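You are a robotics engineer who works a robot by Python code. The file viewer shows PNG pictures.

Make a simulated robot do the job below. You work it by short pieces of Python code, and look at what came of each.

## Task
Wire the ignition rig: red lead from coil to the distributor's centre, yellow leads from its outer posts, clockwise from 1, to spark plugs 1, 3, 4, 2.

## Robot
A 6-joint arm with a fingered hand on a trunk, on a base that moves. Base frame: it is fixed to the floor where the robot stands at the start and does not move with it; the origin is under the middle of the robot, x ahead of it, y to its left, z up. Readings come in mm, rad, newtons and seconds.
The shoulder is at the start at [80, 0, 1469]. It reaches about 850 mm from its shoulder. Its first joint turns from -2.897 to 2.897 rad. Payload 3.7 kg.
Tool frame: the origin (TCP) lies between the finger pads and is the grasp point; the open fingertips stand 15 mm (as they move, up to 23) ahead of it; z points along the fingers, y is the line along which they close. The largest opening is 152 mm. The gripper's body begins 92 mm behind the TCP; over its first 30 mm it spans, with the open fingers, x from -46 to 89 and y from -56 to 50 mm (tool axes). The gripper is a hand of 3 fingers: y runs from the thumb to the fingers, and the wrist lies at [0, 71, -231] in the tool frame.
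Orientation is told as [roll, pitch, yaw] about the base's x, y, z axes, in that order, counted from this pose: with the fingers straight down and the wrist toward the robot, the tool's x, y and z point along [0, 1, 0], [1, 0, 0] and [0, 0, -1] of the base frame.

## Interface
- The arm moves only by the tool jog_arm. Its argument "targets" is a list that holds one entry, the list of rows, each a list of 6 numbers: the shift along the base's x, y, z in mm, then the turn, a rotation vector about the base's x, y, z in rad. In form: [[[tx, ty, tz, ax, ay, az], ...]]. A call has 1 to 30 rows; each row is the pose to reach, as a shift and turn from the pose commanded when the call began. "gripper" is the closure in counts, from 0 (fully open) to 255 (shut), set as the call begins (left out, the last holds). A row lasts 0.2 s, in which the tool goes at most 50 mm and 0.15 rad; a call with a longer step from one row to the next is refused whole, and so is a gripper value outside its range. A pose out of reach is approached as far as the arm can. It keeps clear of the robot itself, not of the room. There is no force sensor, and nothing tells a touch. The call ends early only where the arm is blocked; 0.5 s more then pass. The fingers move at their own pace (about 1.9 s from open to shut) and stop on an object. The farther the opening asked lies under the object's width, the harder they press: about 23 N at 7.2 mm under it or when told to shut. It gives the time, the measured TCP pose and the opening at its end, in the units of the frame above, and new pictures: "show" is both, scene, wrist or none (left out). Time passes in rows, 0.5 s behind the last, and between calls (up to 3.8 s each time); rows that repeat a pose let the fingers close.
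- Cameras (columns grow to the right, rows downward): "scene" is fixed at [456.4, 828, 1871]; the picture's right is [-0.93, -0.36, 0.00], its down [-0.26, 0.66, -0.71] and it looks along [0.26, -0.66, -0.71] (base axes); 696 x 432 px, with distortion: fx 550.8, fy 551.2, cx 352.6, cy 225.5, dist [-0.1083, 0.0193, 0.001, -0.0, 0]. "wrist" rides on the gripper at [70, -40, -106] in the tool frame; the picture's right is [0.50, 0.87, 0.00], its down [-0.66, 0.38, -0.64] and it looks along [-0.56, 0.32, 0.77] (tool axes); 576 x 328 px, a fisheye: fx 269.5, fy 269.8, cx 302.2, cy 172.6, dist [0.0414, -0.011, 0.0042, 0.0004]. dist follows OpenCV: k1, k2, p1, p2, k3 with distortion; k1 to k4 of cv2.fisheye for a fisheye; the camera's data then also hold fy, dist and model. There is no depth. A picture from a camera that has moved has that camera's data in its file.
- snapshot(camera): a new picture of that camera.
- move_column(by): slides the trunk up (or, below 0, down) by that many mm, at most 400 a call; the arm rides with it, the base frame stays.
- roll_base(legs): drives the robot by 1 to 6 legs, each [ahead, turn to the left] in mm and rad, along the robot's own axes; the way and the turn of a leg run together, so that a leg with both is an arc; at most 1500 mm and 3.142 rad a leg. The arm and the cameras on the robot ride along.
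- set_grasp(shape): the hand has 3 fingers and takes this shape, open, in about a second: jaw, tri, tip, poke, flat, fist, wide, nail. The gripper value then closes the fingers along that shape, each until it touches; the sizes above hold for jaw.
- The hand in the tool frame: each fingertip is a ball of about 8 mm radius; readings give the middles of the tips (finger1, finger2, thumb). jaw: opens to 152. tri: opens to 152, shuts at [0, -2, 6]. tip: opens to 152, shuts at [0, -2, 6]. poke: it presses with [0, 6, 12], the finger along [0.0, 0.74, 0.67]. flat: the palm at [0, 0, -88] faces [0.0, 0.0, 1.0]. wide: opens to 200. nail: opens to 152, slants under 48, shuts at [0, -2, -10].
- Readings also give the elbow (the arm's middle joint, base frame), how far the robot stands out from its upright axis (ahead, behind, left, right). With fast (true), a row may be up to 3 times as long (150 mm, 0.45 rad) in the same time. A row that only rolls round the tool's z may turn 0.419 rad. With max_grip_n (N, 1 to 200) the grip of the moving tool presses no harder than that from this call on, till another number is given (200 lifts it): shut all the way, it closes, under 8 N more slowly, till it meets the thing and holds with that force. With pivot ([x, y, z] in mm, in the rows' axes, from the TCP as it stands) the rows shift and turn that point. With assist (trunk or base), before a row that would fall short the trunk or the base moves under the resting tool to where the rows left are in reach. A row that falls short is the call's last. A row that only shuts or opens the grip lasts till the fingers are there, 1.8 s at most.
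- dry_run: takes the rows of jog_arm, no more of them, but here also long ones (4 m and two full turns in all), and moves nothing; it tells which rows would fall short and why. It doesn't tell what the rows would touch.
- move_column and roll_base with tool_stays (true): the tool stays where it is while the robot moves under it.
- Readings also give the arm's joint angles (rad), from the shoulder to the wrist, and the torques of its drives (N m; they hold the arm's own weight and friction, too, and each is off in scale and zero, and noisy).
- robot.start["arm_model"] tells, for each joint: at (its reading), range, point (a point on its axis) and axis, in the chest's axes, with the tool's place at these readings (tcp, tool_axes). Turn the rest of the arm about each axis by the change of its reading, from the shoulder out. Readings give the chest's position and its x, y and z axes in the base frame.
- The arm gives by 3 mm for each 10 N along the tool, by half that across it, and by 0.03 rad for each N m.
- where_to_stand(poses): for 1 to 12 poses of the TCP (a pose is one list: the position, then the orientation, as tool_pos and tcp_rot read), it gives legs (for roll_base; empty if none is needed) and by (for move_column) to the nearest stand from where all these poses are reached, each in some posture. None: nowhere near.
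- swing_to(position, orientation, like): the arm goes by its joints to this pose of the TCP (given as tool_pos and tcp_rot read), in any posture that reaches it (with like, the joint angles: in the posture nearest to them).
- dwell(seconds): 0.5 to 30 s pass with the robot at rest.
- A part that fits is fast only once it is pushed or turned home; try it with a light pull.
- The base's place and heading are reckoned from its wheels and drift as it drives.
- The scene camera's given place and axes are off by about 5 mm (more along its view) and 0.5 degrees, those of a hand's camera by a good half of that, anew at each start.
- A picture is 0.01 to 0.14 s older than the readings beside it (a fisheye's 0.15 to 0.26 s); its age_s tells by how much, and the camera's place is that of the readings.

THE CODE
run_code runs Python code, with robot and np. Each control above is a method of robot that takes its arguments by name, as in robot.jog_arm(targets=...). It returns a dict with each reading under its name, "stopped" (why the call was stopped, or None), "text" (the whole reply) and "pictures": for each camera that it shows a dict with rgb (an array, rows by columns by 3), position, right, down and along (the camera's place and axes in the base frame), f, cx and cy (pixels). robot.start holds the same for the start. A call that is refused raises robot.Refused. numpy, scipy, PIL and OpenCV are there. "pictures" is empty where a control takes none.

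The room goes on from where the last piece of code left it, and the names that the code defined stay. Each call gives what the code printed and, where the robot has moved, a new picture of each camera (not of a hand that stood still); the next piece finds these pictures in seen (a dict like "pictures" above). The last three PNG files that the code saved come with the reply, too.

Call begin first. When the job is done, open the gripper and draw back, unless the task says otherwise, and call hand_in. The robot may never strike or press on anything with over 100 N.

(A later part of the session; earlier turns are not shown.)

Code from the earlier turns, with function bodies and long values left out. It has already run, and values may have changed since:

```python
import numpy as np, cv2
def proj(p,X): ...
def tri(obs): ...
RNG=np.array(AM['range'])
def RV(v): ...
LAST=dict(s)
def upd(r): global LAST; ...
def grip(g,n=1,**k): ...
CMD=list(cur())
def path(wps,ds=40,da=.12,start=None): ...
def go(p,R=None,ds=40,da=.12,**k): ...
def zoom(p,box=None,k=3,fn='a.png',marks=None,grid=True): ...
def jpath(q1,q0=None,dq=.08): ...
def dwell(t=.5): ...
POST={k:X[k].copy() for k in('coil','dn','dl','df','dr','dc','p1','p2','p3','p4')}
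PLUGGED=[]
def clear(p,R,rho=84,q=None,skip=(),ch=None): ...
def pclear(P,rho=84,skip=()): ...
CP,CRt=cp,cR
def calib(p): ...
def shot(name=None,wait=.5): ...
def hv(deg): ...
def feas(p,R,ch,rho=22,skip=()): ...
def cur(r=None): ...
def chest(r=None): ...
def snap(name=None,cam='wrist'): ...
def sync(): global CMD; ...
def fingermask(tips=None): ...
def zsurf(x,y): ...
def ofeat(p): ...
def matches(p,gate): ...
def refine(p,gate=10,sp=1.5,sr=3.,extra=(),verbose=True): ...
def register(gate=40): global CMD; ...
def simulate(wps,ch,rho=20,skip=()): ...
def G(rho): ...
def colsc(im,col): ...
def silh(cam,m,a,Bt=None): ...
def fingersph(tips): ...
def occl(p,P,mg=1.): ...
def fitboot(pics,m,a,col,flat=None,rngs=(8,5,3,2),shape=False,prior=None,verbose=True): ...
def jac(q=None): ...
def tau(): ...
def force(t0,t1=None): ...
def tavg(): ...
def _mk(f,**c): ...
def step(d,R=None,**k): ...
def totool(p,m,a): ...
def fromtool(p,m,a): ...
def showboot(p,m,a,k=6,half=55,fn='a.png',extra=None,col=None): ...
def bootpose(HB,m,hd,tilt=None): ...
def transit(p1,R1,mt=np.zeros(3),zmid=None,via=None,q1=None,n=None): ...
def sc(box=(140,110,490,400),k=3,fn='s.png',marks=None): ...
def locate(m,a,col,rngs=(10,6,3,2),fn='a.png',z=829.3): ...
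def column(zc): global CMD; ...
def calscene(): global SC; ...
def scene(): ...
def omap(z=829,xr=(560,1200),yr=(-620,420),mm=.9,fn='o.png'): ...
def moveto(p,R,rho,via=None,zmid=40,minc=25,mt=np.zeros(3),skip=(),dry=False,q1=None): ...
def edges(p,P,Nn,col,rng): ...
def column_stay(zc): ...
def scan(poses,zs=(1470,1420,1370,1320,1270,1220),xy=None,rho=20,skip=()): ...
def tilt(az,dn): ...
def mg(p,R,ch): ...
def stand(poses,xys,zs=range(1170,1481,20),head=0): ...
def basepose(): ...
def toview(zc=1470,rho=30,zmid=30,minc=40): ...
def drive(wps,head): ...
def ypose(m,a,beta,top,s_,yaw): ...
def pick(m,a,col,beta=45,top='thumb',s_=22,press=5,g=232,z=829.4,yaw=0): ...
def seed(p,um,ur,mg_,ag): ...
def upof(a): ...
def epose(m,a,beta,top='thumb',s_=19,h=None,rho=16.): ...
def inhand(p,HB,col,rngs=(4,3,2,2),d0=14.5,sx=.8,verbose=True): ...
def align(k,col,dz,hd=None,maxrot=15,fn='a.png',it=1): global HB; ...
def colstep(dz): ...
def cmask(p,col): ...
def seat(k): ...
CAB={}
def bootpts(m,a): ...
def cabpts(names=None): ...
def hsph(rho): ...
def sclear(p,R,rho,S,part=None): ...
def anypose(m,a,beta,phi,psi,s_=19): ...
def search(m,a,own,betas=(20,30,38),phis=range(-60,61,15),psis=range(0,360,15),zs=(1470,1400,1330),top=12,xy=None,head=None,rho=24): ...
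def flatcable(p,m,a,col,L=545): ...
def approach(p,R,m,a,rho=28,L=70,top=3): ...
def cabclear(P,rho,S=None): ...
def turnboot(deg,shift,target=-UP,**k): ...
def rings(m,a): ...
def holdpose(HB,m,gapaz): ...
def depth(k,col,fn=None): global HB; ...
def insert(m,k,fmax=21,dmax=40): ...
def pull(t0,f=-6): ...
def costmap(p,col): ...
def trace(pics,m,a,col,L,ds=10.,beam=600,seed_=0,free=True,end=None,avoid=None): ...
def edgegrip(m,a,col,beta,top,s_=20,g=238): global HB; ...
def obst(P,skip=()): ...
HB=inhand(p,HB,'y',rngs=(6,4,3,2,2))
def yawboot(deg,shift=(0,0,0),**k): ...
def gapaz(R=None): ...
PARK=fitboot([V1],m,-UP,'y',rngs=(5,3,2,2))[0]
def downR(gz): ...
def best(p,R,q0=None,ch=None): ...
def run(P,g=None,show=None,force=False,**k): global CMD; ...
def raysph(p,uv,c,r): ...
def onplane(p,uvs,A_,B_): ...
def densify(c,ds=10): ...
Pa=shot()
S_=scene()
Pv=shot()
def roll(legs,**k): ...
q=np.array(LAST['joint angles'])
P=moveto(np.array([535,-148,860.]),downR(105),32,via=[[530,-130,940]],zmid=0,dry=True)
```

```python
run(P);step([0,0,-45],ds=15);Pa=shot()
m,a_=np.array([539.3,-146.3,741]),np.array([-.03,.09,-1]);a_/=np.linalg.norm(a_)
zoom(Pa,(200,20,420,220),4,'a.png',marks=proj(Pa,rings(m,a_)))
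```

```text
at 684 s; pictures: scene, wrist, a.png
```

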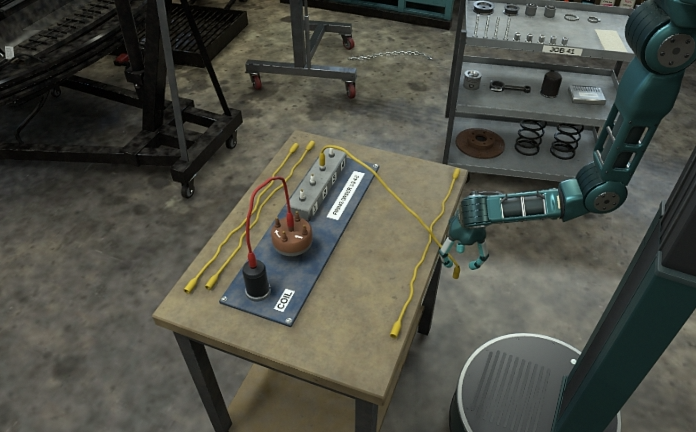

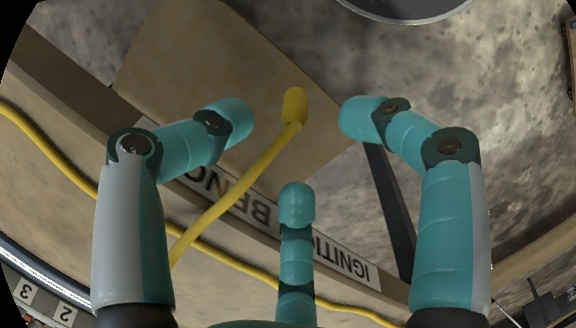

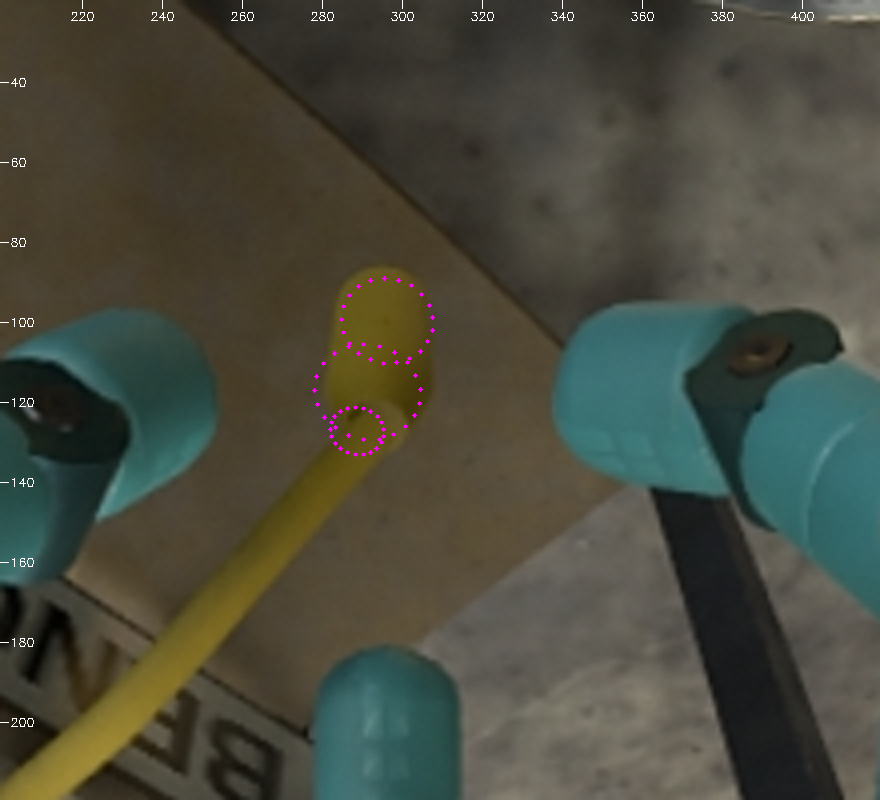

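```python
def axpose(m,a,R,s_=20.5): return m-a*s_-6*R[:,2],R
def axgrip(m,a,R,col,s_=20.5,rho=25,back=22,g=238,d=None):
    global HB
    p=shot();off=p['T'][0]-CMD[0];gp,_=axpose(m,a,R,s_);d=-a if d is None else d
    P=path([(gp+d*back-off,R)],12,.08);print(pclear(P,rho),clear(gp,R,rho));run(P,g=G(rho))
    p=shot(wait=.7);m,a=fitboot([p],m,a,col,rngs=(6,4,3,2,2));off=p['T'][0]-CMD[0];gp,_=axpose(m,a,R,s_)
    go(gp+d*12-off,R);t0=tau();go(gp+d*5-off,R);F1=force(t0)
    if np.linalg.norm(F1)<5: go(gp-off,R)
    p=shot(wait=.6);print('F',F1,force(t0));m,a=fitboot([p],m,a,col,rngs=(6,4,3,2,2));gp,_=axpose(m,a,R,s_);e=gp-p['T'][0];print('resid',e)
    if np.abs(e).max()>4.5: showboot(p,m,a,k=4,half=80,fn='b.png');raise Exception('off')
    step(e);a0=p['T'][1].T@a;grip(g);p=shot(wait=1);print(LAST['finger_gap'],LAST['fingertips'],force(t0))
    a1_=a0+np.array([0,0,2.]);a1_/=np.linalg.norm(a1_);HB=inhand(p,(np.array([0,0,5.])+a1_*s_,a1_),col,rngs=(8,6,4,3,2,2))
    showboot(p,*fromtool(p,*HB),col=col,k=5);return p
m,a_=seed(Pa,(294.5,97),(294,126),m,a_);m,a_=fitboot([Pa],m,a_,'y',rngs=(4,3,2,2))
gR=RV([0,-np.radians(9),0])@downR(115);print(gR[:,2],best(*axpose(m,a_,gR)),clear(*axpose(m,a_,gR),25))
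p=axgrip(m,a_,gR,'y')
```

```text
boot [ 538.03 -148.54  741.36] [-0.01 -0.   -1.  ] az -157.2 n [48] res 0.11 
[ 0.16  0.   -0.99] [-0.44 -0.13  0.    1.28 -0.86 -1.14 -1.2 ] (np.float64(18.1), 'table')
(np.float64(0.19), np.float64(0.09), (np.float64(18.2), 'table')) (np.float64(18.1), 'table')
boot [ 538.03 -148.62  740.86] [-0.01 -0.01 -1.  ] az -122.5 n [48] res 0.06 
F [ 0.09 -0.31 -0.29] [-0.24  0.18  1.38]
boot [ 538.1  -148.73  740.16] [-0.02 -0.02 -1.  ] az -125.3 n [49] res 0.08 
resid [-0.44  0.11 -1.56]
18.2 [[11.1, 6.2, 3.5], [-10.9, 6.3, 3.9], [0.5, -15.0, 4.7]] [-0.48  0.22  1.43]
inhand m [ 0.14 -1.96 23.63] a [ 0.02 -0.02  1.  ] beta 1.6 s [20.01 20.09 18.7 ] d [13.83 13.25 13.36] n 21 world [ 542.81 -149.81  742.53] [ 0.14 -0.02 -0.99]
at 692 s; pictures: scene, wrist, a.png
```

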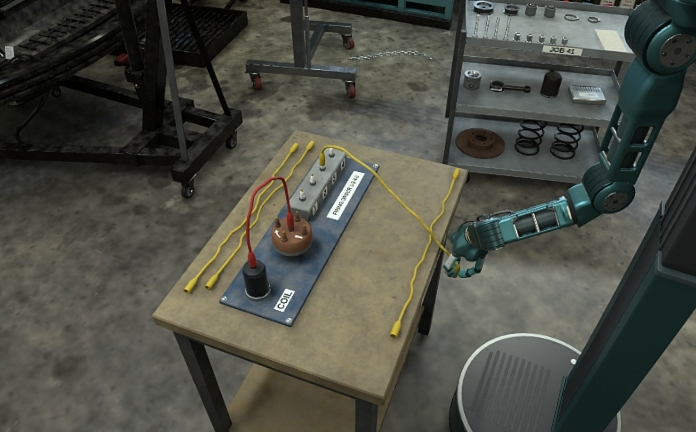

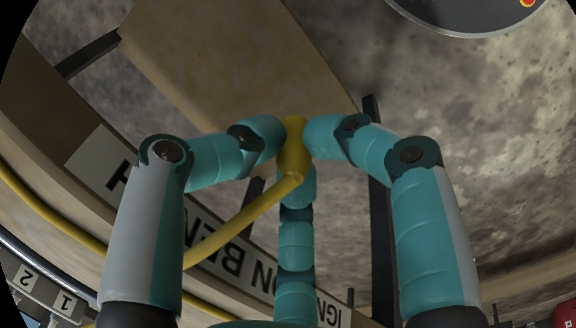

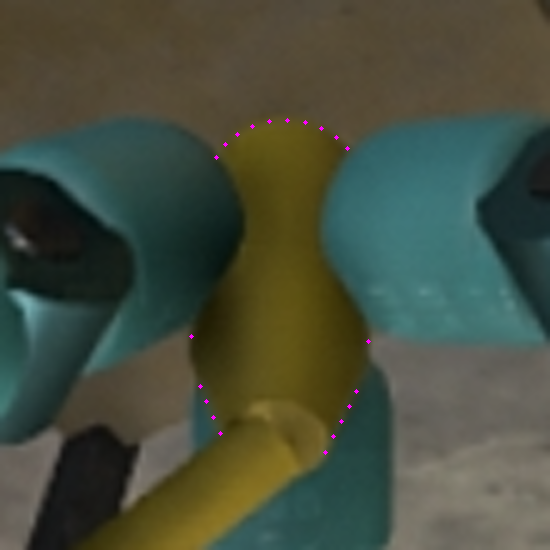

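```python
P=path([(CMD[0]+[0,0,120],None),(CMD[0]+[15,0,205],None)],20);print(pclear(P,14));run(P)
roll([[138,0]]);p=shot();HB=inhand(p,HB,'y');register(25);print(CMD[0],basepose());sc((240,110,500,330),4)
```

```text
(np.float64(0.11), np.float64(0.11), (np.float64(20.3), 'table'))
base [ 333.26 -168.8    -0.07]
inhand m [-0.4  -1.67 24.31] a [0.01 0.   1.  ] beta 0.6 s [20.67 20.49 20.34] d [14.14 13.07 12.28] n 20 world [ 698.   -158.84  947.61] [ 0.15 -0.   -0.99]
register n 75 dtheta -0.8 shift [-2.14  0.06  0.  ]
[ 691.13 -157.27  971.46] (np.float64(331.24089031354237), np.float64(-168.2465741160984), np.float64(-0.06548051641020629))
at 700 s; pictures: scene, wrist, s.png
```

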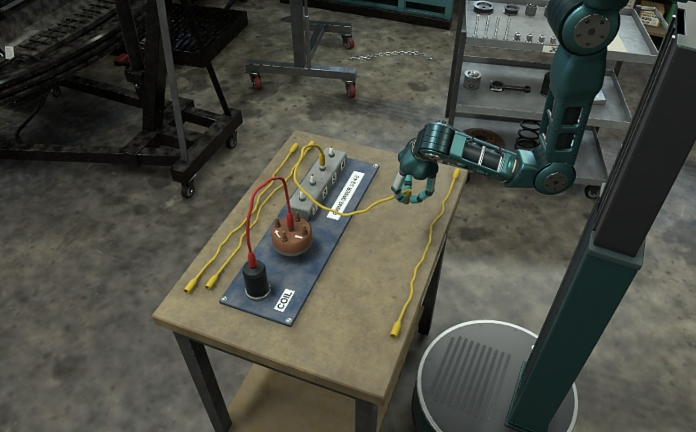

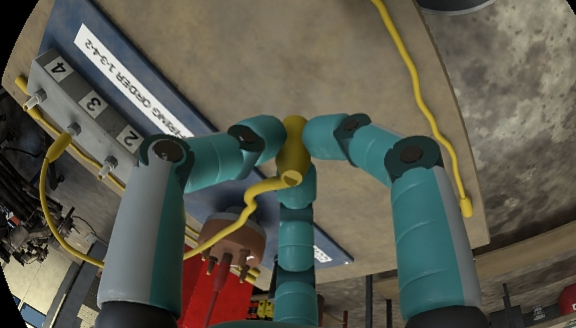

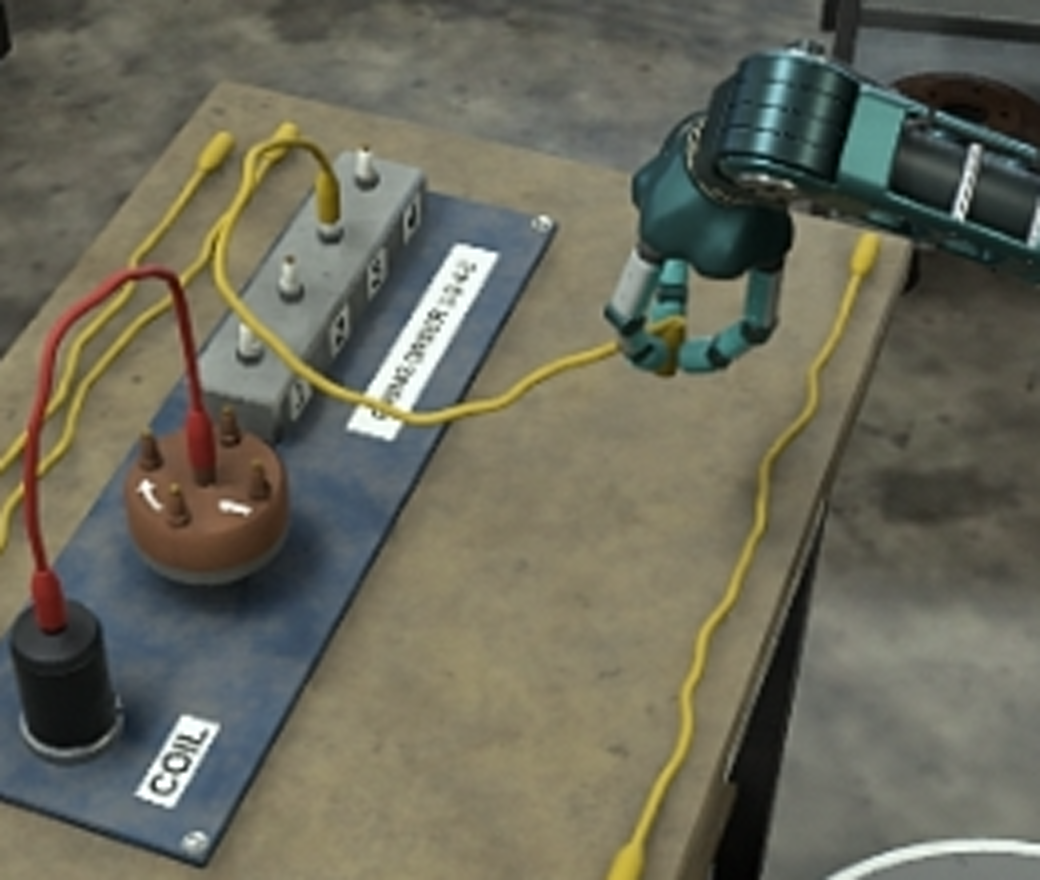

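```python
step([0,0,50],ds=20);column(1420)
p2=holdpose(HB,POST['dn']+[0,0,25],118);P=moveto(*p2,14,via=[[770,-40,975],[860,-5,975]],zmid=0,mt=HB[0],dry=True);print(cabclear(P,14,cabpts(['red'])))
run(P);p,m,a_=align('dn','y',12,it=2);sc((200,90,440,310),4)
```

```text
moveto 19 (np.float64(0.07), np.float64(0.11), (np.float64(19.4), 'dc'))
[224. 212. 200. 190. 181. 172. 164. 156. 148. 136. 121. 105.  90.  72.  57.  41.  26.  11.  -2.]
refine n 61 d [ 0.24  0.01 -0.16  1.72 -1.94  1.06] res 0.23 tcp shift [0.38 0.24 0.04]
inhand m [ 0.81 -2.66 21.75] a [0.06 0.   1.  ] beta 3.4 s [17.58 18.47 17.81] d [14.43 13.96 11.27] n 19 world [905.31  -9.41 954.84] [-0.04 -0.02 -1.  ]
 mouth err [-0.02 -2.43 25.29] tilt 2.5
refine n 62 d [ 1.71  0.64  0.17  1.12 -0.92  1.71] res 0.23 tcp shift [1.69 0.84 0.29]
inhand m [ 0.67 -2.06 23.18] a [0.07 0.01 1.  ] beta 3.8 s [18.9  19.96 19.24] d [14.38 13.31 11.85] n 16 world [906.    -6.   941.47] [-0.01 -0.01 -1.  ]
 mouth err [ 0.68  0.98 11.93] tilt 0.8
refine n 64 d [ 1.14  0.41 -0.32  1.49 -0.51  1.26] res 0.22 tcp shift [ 1.11  0.62 -0.19]
inhand m [ 0.46 -2.04 23.21] a [0.06 0.01 1.  ] beta 3.4 s [18.98 19.88 19.3 ] d [14.47 13.28 11.82] n 15 world [905.48  -6.22 941.24] [ 0.01  0.01 -1.  ]
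 mouth err [ 0.16  0.76 11.69] tilt 0.5 q [-0.53  0.65  0.    1.14 -0.71 -1.68 -1.69]
at 710 s; pictures: scene, wrist, a.png, s.png
```

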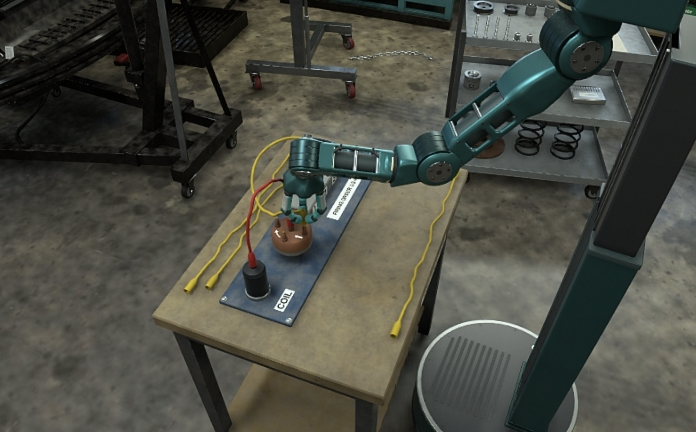

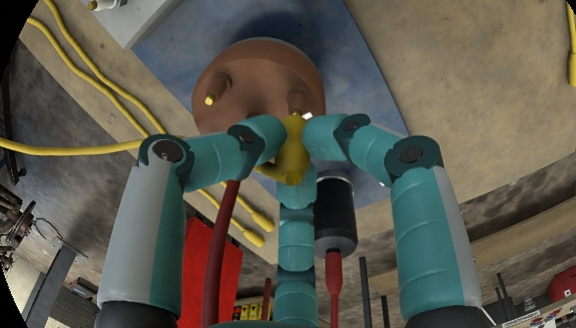

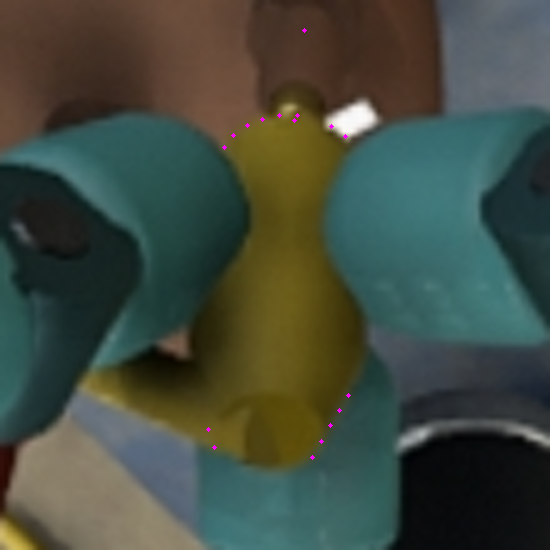

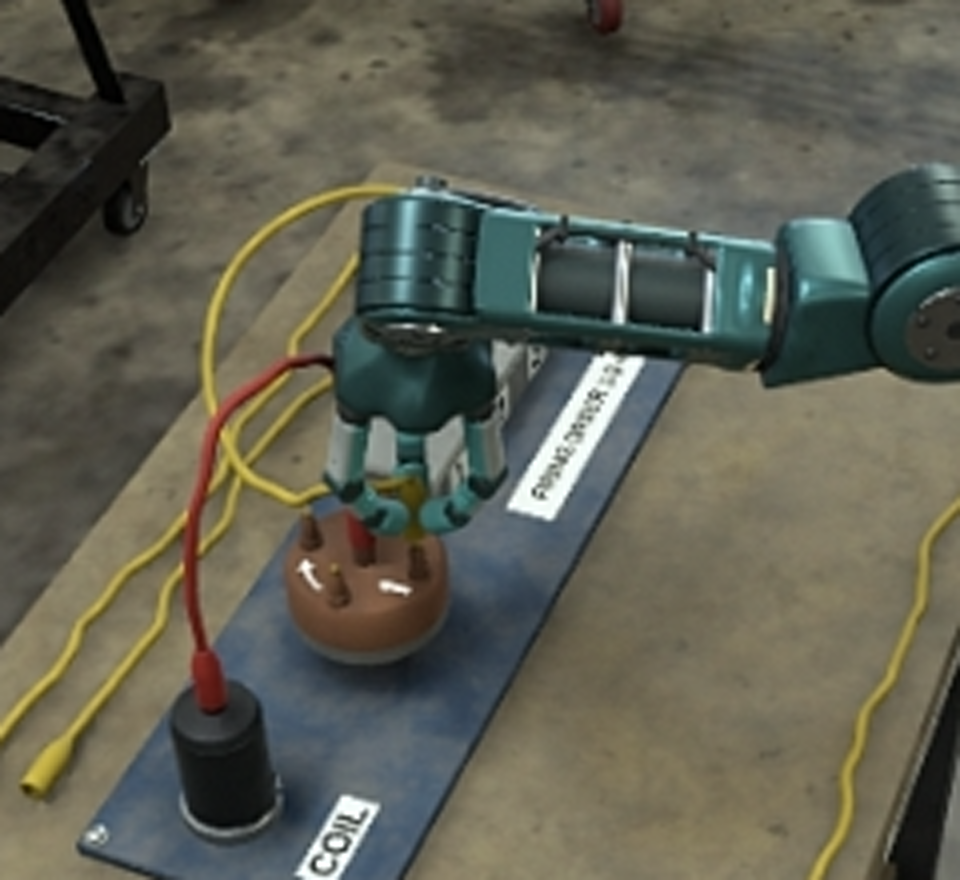

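```python
import inspect
step([0,-0.5,0]); m=m+np.array([0,-0.5,0])
t0=insert(m,'dn'); print(depth('dn','y')); pull(t0); print(depth('dn','y',fn='b.png'))
```

```text
1/1.1:0(0,0) -2/-2.1:0(-0,0) -5/-3.8:0(0,0) -8/-6.2:1(-1,0) -10/-8.0:2(-1,0) -12/-8.4:4(-0,-1) -14/-9.7:5(-1,-1) -16/-12.9:4(-1,-1) -18/-13.4:5(-1,-2) -20/-14.0:8(-1,-1) -22/-15.1:10(-1,-1) -24/-15.7:12(-2,-1) -26/-16.1:15(-2,-1) -28/-19.3:12(-3,-1) -30/-20.4:15(-3,-1) -32/-20.8:17(-3,-1) -34/-21.0:20(-5,-2) -36/-22.1:23(-4,-1)
inhand m [ 1.67 -2.08 22.06] a [ 0.12 -0.01  0.99] beta 7.1 s [17.29 20.07 18.07] d [14.25 13.   12.02] n 20 world [905.15  -6.12 907.79] [-0.03 -0.04 -1.  ]
 DEPTH [ -0.17   0.86 -21.75] tilt 2.8
[905.15  -6.12 907.79]
pull 16 9 2 -1 -4 -7
inhand m [ 1.01 -2.46 23.87] a [ 0.08 -0.    1.  ] beta 4.7 s [19.5  21.37 18.85] d [14.54 13.29 12.31] n 19 world [905.33  -6.51 908.62] [-0.01 -0.02 -1.  ]
 DEPTH [  0.01   0.47 -20.92] tilt 1.1
[905.33  -6.51 908.62]
at 725 s; pictures: scene, wrist, b.png
```

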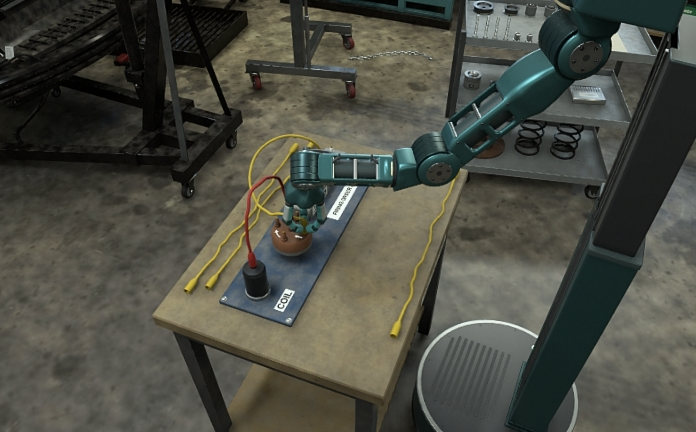

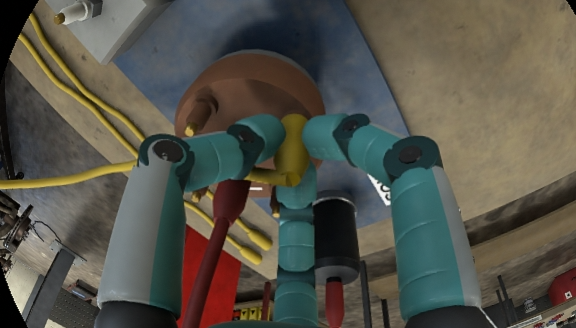

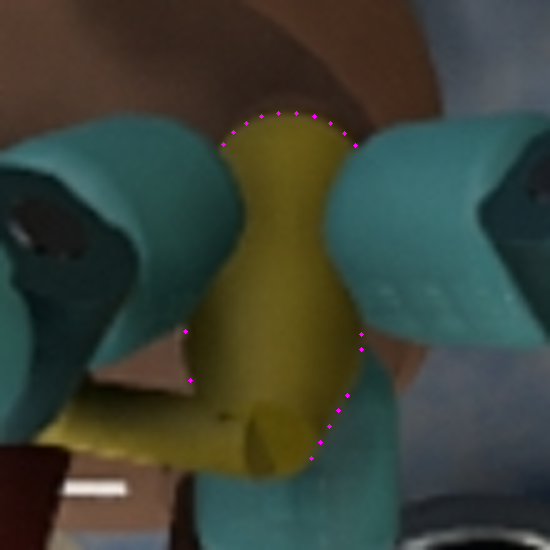

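```python
step([0,0,-3]); grip(G(31)); PLUGGED.append('dn'); step([0,0,14]); p=shot(); zoom(p,k=2)
print(CMD if 'CMD' in globals() else '', CP, gapaz())
```

```text
[array([902.13,  -5.31, 946.91]), array([[-0.88, -0.47,  0.06],
       [-0.47,  0.88,  0.03],
       [-0.07, -0.01, -1.  ]])] [  68.46  -36.86 -106.58] 117.9839045159829
at 728 s; pictures: scene, wrist, a.png
```

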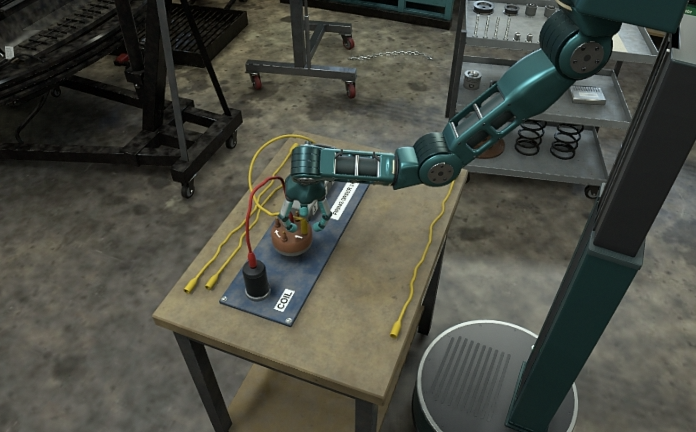

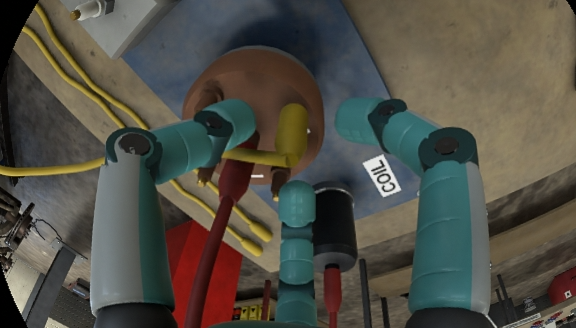

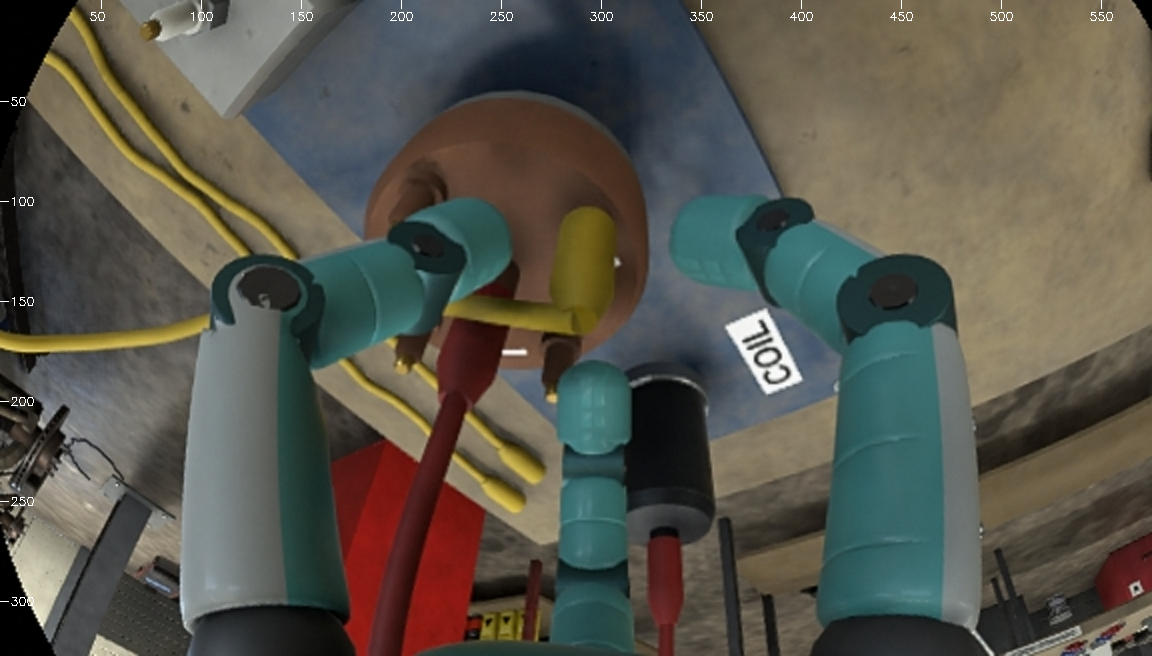

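```python
step([-6,0,18]); step([-50,-10,25]); step([-50,-30,60]); p=shot(); p=refine(p); zoom(p,k=2); sc()
```

```text
Traceback (most recent call last):
  File "code124", line 1, in <module>
    step([-6,0,18]); step([-50,-10,25]); step([-50,-30,60]); p=shot(); p=refine(p); zoom(p,k=2); sc()
                                         ~~~~^^^^^^^^^^^^^^
  File "code26", line 3, in step
    return go(CMD[0]+np.array(d,float),R,**k)
  File "code5", line 43, in go
    def go(p,R=None,ds=40,da=.12,**k): return run(path([(p,R)],ds,da),**k)
                                              ~~~^^^^^^^^^^^^^^^^^^^^^^^^^
  File "code105", line 7, in run
    if (mm<0.0 or jump>0.5) and not force: raise Exception(f'path bad margin {mm} jump {jump}')
                                           ^^^^^^^^^^^^^^^^^^^^^^^^^^^^^^^^^^^^^^^^^^^^^^^^^^^^
Exception: path bad margin -0.08476632571383247 jump 0.13488275435997688
at 729 s; pictures: scene, wrist
```

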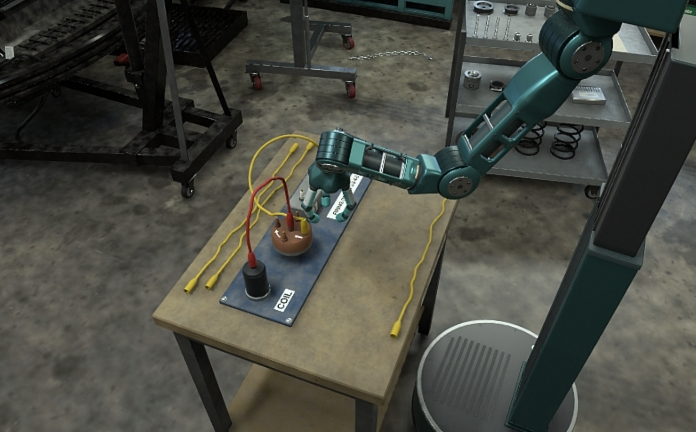

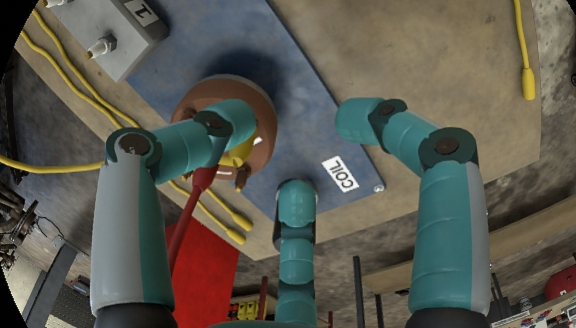

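```python
column(1475); print(CMD[0]); 
pA=refine(shot()); 
step([0,-90,0]); pB=refine(shot()); zoom(pB,k=2); sc()
print(robot.start.keys())
```

```text
[ 846.13  -15.31 1044.21]
refine n 117 d [ 1.35 -0.08  0.02  1.03 -0.35  2.12] res 0.22 tcp shift [1.24 0.13 0.11]
refine n 131 d [ 0.62  0.49 -0.44  1.14 -0.61  1.07] res 0.23 tcp shift [ 0.61  0.66 -0.34]
dict_keys(['stopped', 'text', 't', 'tool_pos', 'tcp_rot', 'finger_gap', 'shape', 'fingertips', 'joint angles', 'joint torques', 'elbow', 'trunk travel left (down, up)', 'robot x, y, heading', 'stands out', 'chest position', 'chest axes', 'pictures', 'arm_model'])
at 732 s; pictures: scene, wrist, a.png, s.png
```

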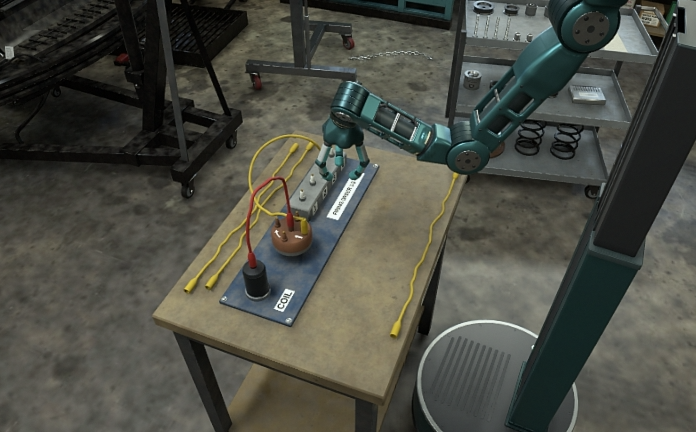

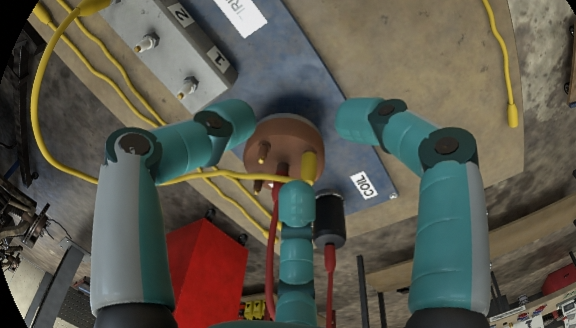

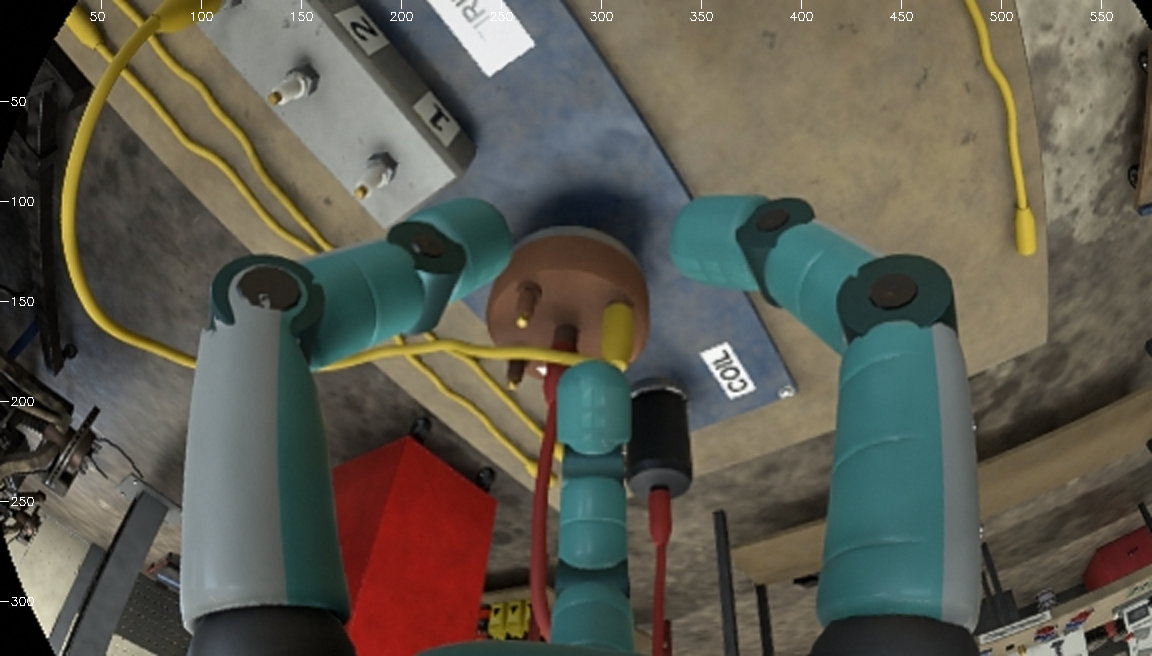

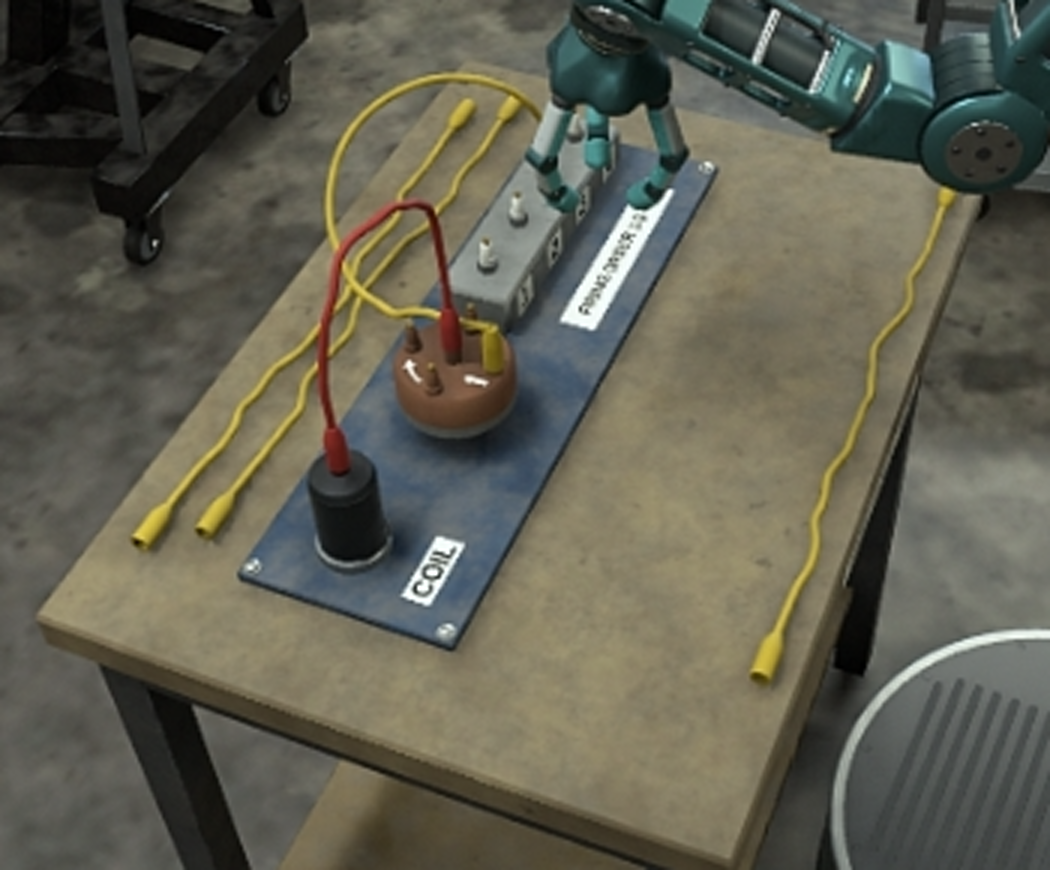

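```python
sB=scene()
step([0,-110,0]); pC=refine(shot()); zoom(pC,k=2)
step([0,-110,0]); pD=refine(shot()); zoom(pD,k=2,fn='b.png'); sD=scene(); sc()
print(PARK)
```

```text
refine n 133 d [ 1.28  0.79 -0.16  0.85 -1.37  0.96] res 0.2 tcp shift [ 1.35  0.93 -0.03]
refine n 76 d [ 0.33  0.1  -0.4   0.86 -1.72  2.03] res 0.23 tcp shift [ 0.37  0.29 -0.25]
[ 979.   -282.12  893.55]
at 736 s; pictures: scene, wrist, a.png, b.png, s.png
```

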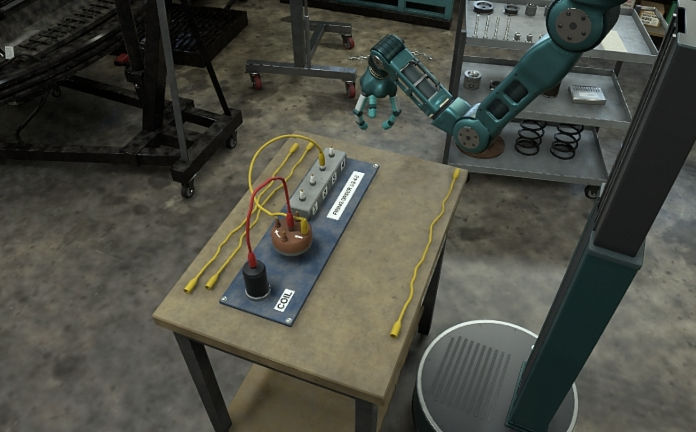

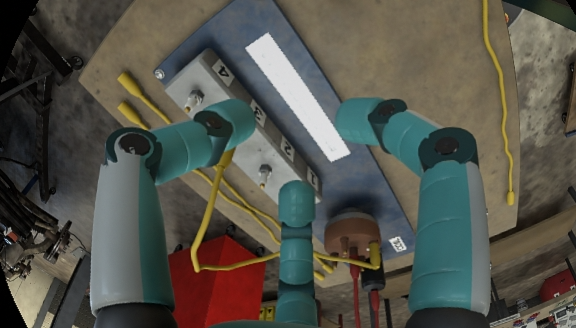

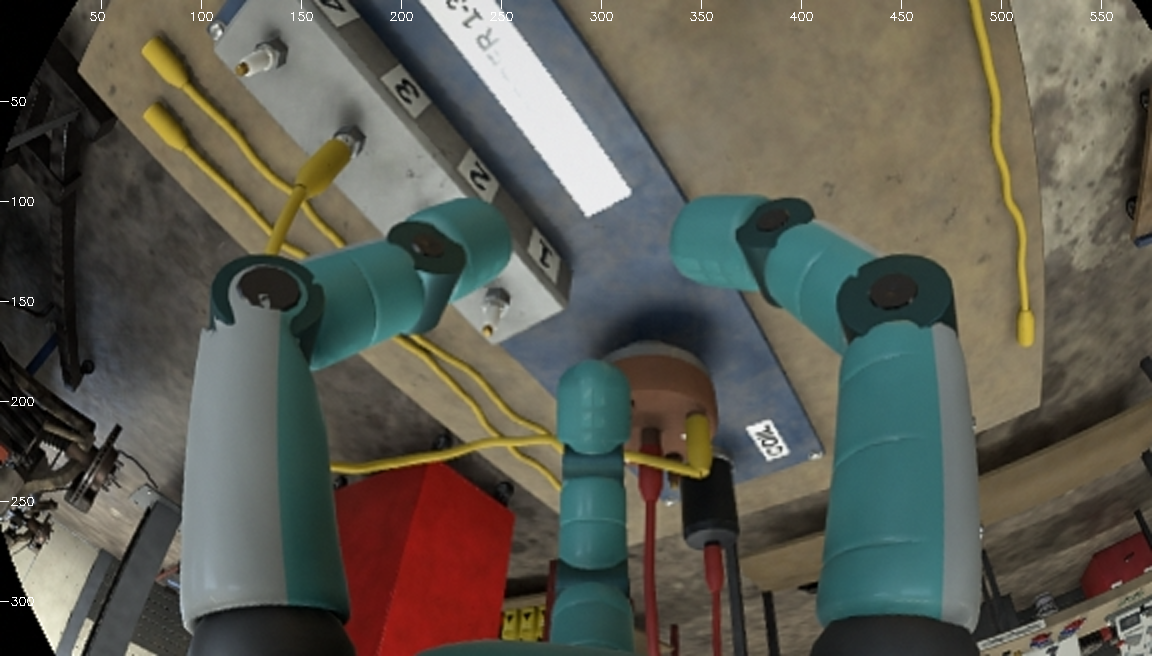

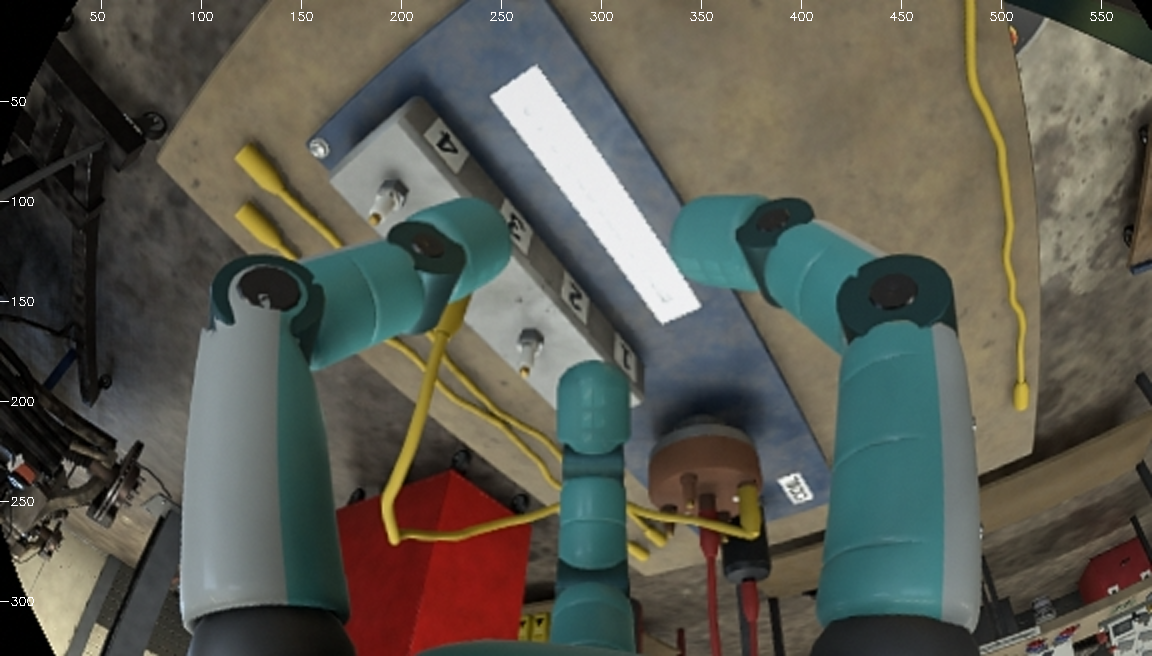

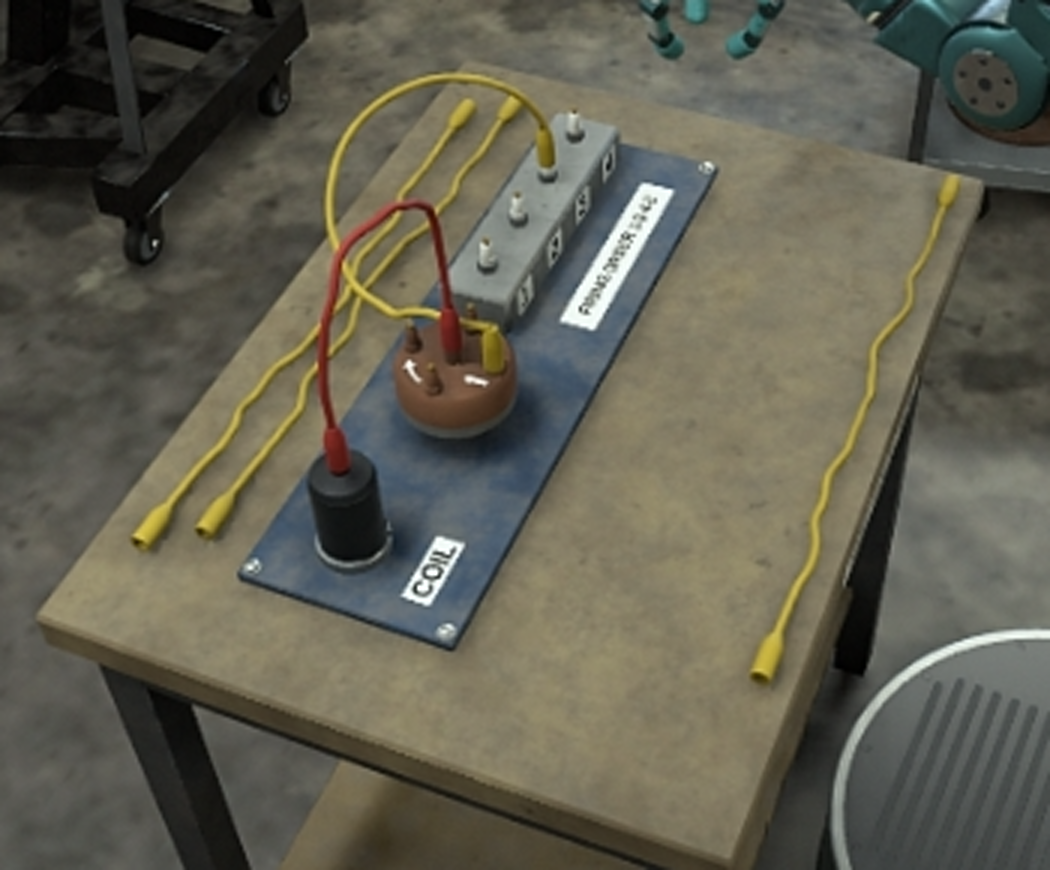

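```python
dnb=POST['dn']+np.array([0,0,22.])
c=trace([pA,pB,pC,pD,sD],PARK,np.array([0,0,-1.]),'y',545,end=dnb)
print(type(c)); 
cc=c[0] if isinstance(c,tuple) else c
print(np.round(cc[::3]))
zoom(pB,k=2,marks=list(cc)); sc(marks=list(cc))
```

```text
trace cost/pt/view 1.42 end [903.37  -5.31 942.93] [-0.96  0.27  0.08] top 1004.0
<class 'tuple'>
[[ 979. -282.  937.]
 [ 990. -272.  963.]
 [1006. -261.  985.]
 [1030. -248.  997.]
 [1055. -233. 1003.]
 [1076. -211. 1003.]
 [1097. -193.  993.]
 [1111. -171.  978.]
 [1114. -144.  966.]
 [1110. -119.  951.]
 [1102.  -96.  933.]
 [1086.  -76.  919.]
 [1065.  -60.  905.]
 [1040.  -44.  900.]
 [1012.  -36.  905.]
 [ 986.  -29.  917.]
 [ 958.  -22.  925.]
 [ 931.  -14.  937.]
 [ 903.   -5.  943.]]
at 736 s; pictures: a.png, s.png
```

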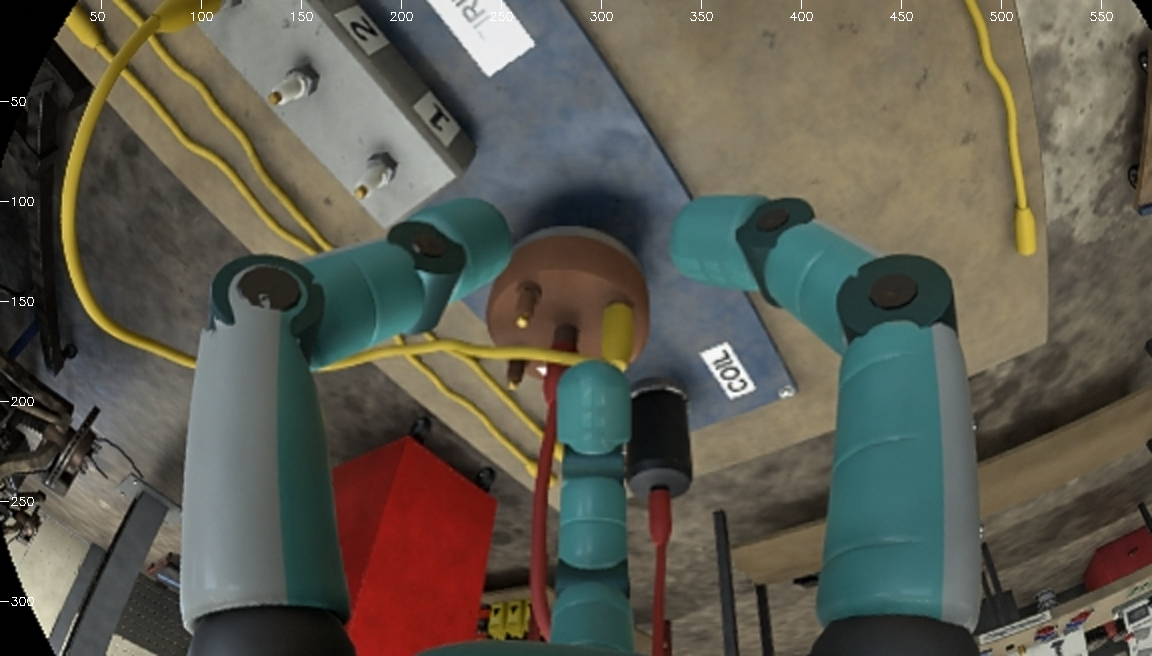

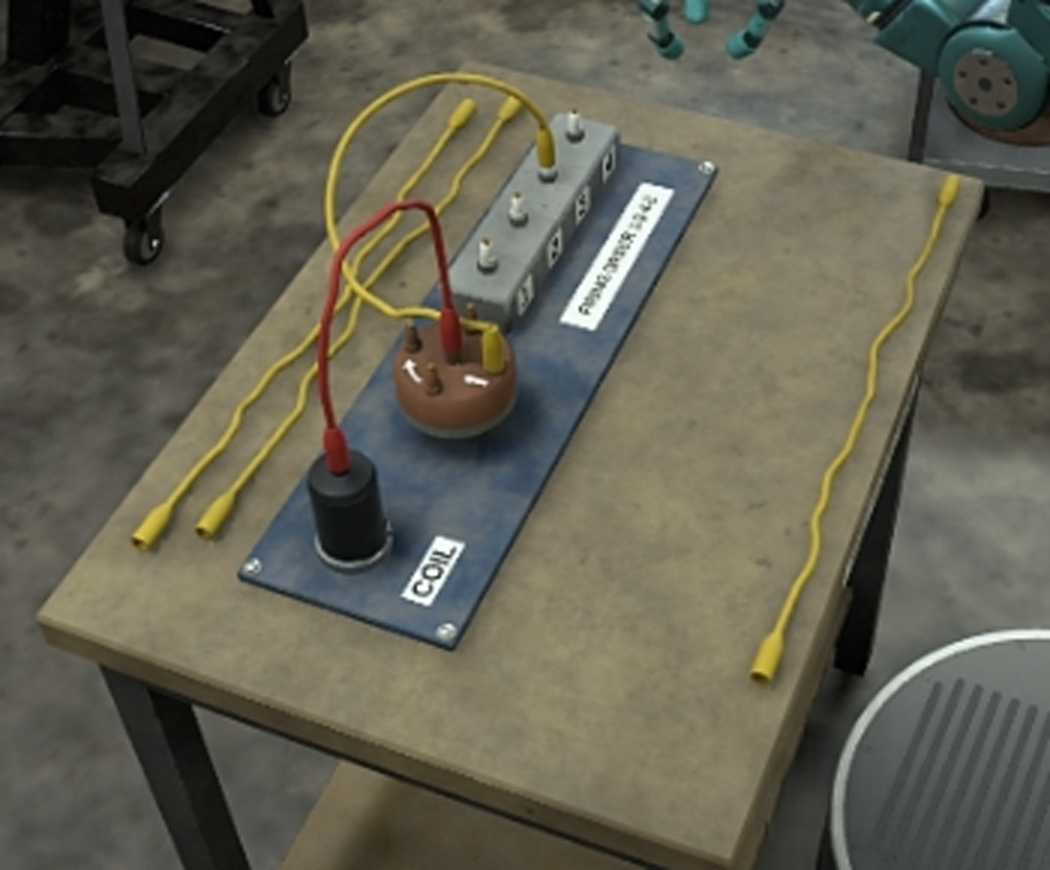

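```python
CAB['A']=cc
print(basepose(), gapaz(), downR(90).round(2))
for az in [45,60,75,90,105,135,165,180]:
    R=downR(az)
    pp,RR=axpose(PARK,np.array([0,0,-1.]),R)[:2] if isinstance(axpose(PARK,np.array([0,0,-1.]),R),tuple) else (axpose(PARK,np.array([0,0,-1.]),R),R)
    print(az,gapaz(R),np.round(pp))
    scan([(pp,R),(pp+[0,0,50],R)],zs=(1470,1420,1370),skip=('p3',))
```

```text
(np.float64(331.74081497386703), np.float64(-168.25525363217474), np.float64(-0.06548051641020629)) 117.98390451598287 [[-1.  0. -0.]
 [ 0.  1. -0.]
 [ 0.  0. -1.]]
45 45.0 [ 979. -282.  920.]
1470 ['   --   ', '   --   ']
1420 ['   --   ', '   --   ']
1370 ['   --   ', '   --   ']
60 59.99999999999999 [ 979. -282.  920.]
1470 ['   --   ', '   --   ']
1420 ['   --   ', '   --   ']
1370 ['   --   ', '   --   ']
75 75.0 [ 979. -282.  920.]
1470 ['   --   ', '   --   ']
1420 ['   --   ', '   --   ']
1370 ['   --   ', '   --   ']
90 90.0 [ 979. -282.  920.]
1470 ['   --   ', '   --   ']
1420 ['   --   ', '   --   ']
1370 ['   --   ', '0.41/0.7/61']
105 105.00000000000001 [ 979. -282.  920.]
1470 ['   --   ', '   --   ']
1420 ['   --   ', '0.64/0.7/62']
1370 ['0.64/0.7/26', '0.49/0.9/62']
135 135.0 [ 979. -282.  920.]
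1470 ['   --   ', '0.69/0.8/62']
1420 ['0.69/0.8/26', '0.58/1.0/62']
1370 ['0.58/1.0/26', '0.51/1.1/62']
165 165.0 [ 979. -282.  920.]
1470 ['   --   ', '   --   ']
1420 ['   --   ', '   --   ']
1370 ['   --   ', '   --   ']
180 180.0 [ 979. -282.  920.]
1470 ['0.21/0.5/31', '0.13/0.9/64']
1420 ['0.13/0.9/31', '0.10/1.1/64']
1370 ['0.10/1.1/31', '0.07/1.2/64']
at 736 s; pictures: none, as the robot has not moved
```

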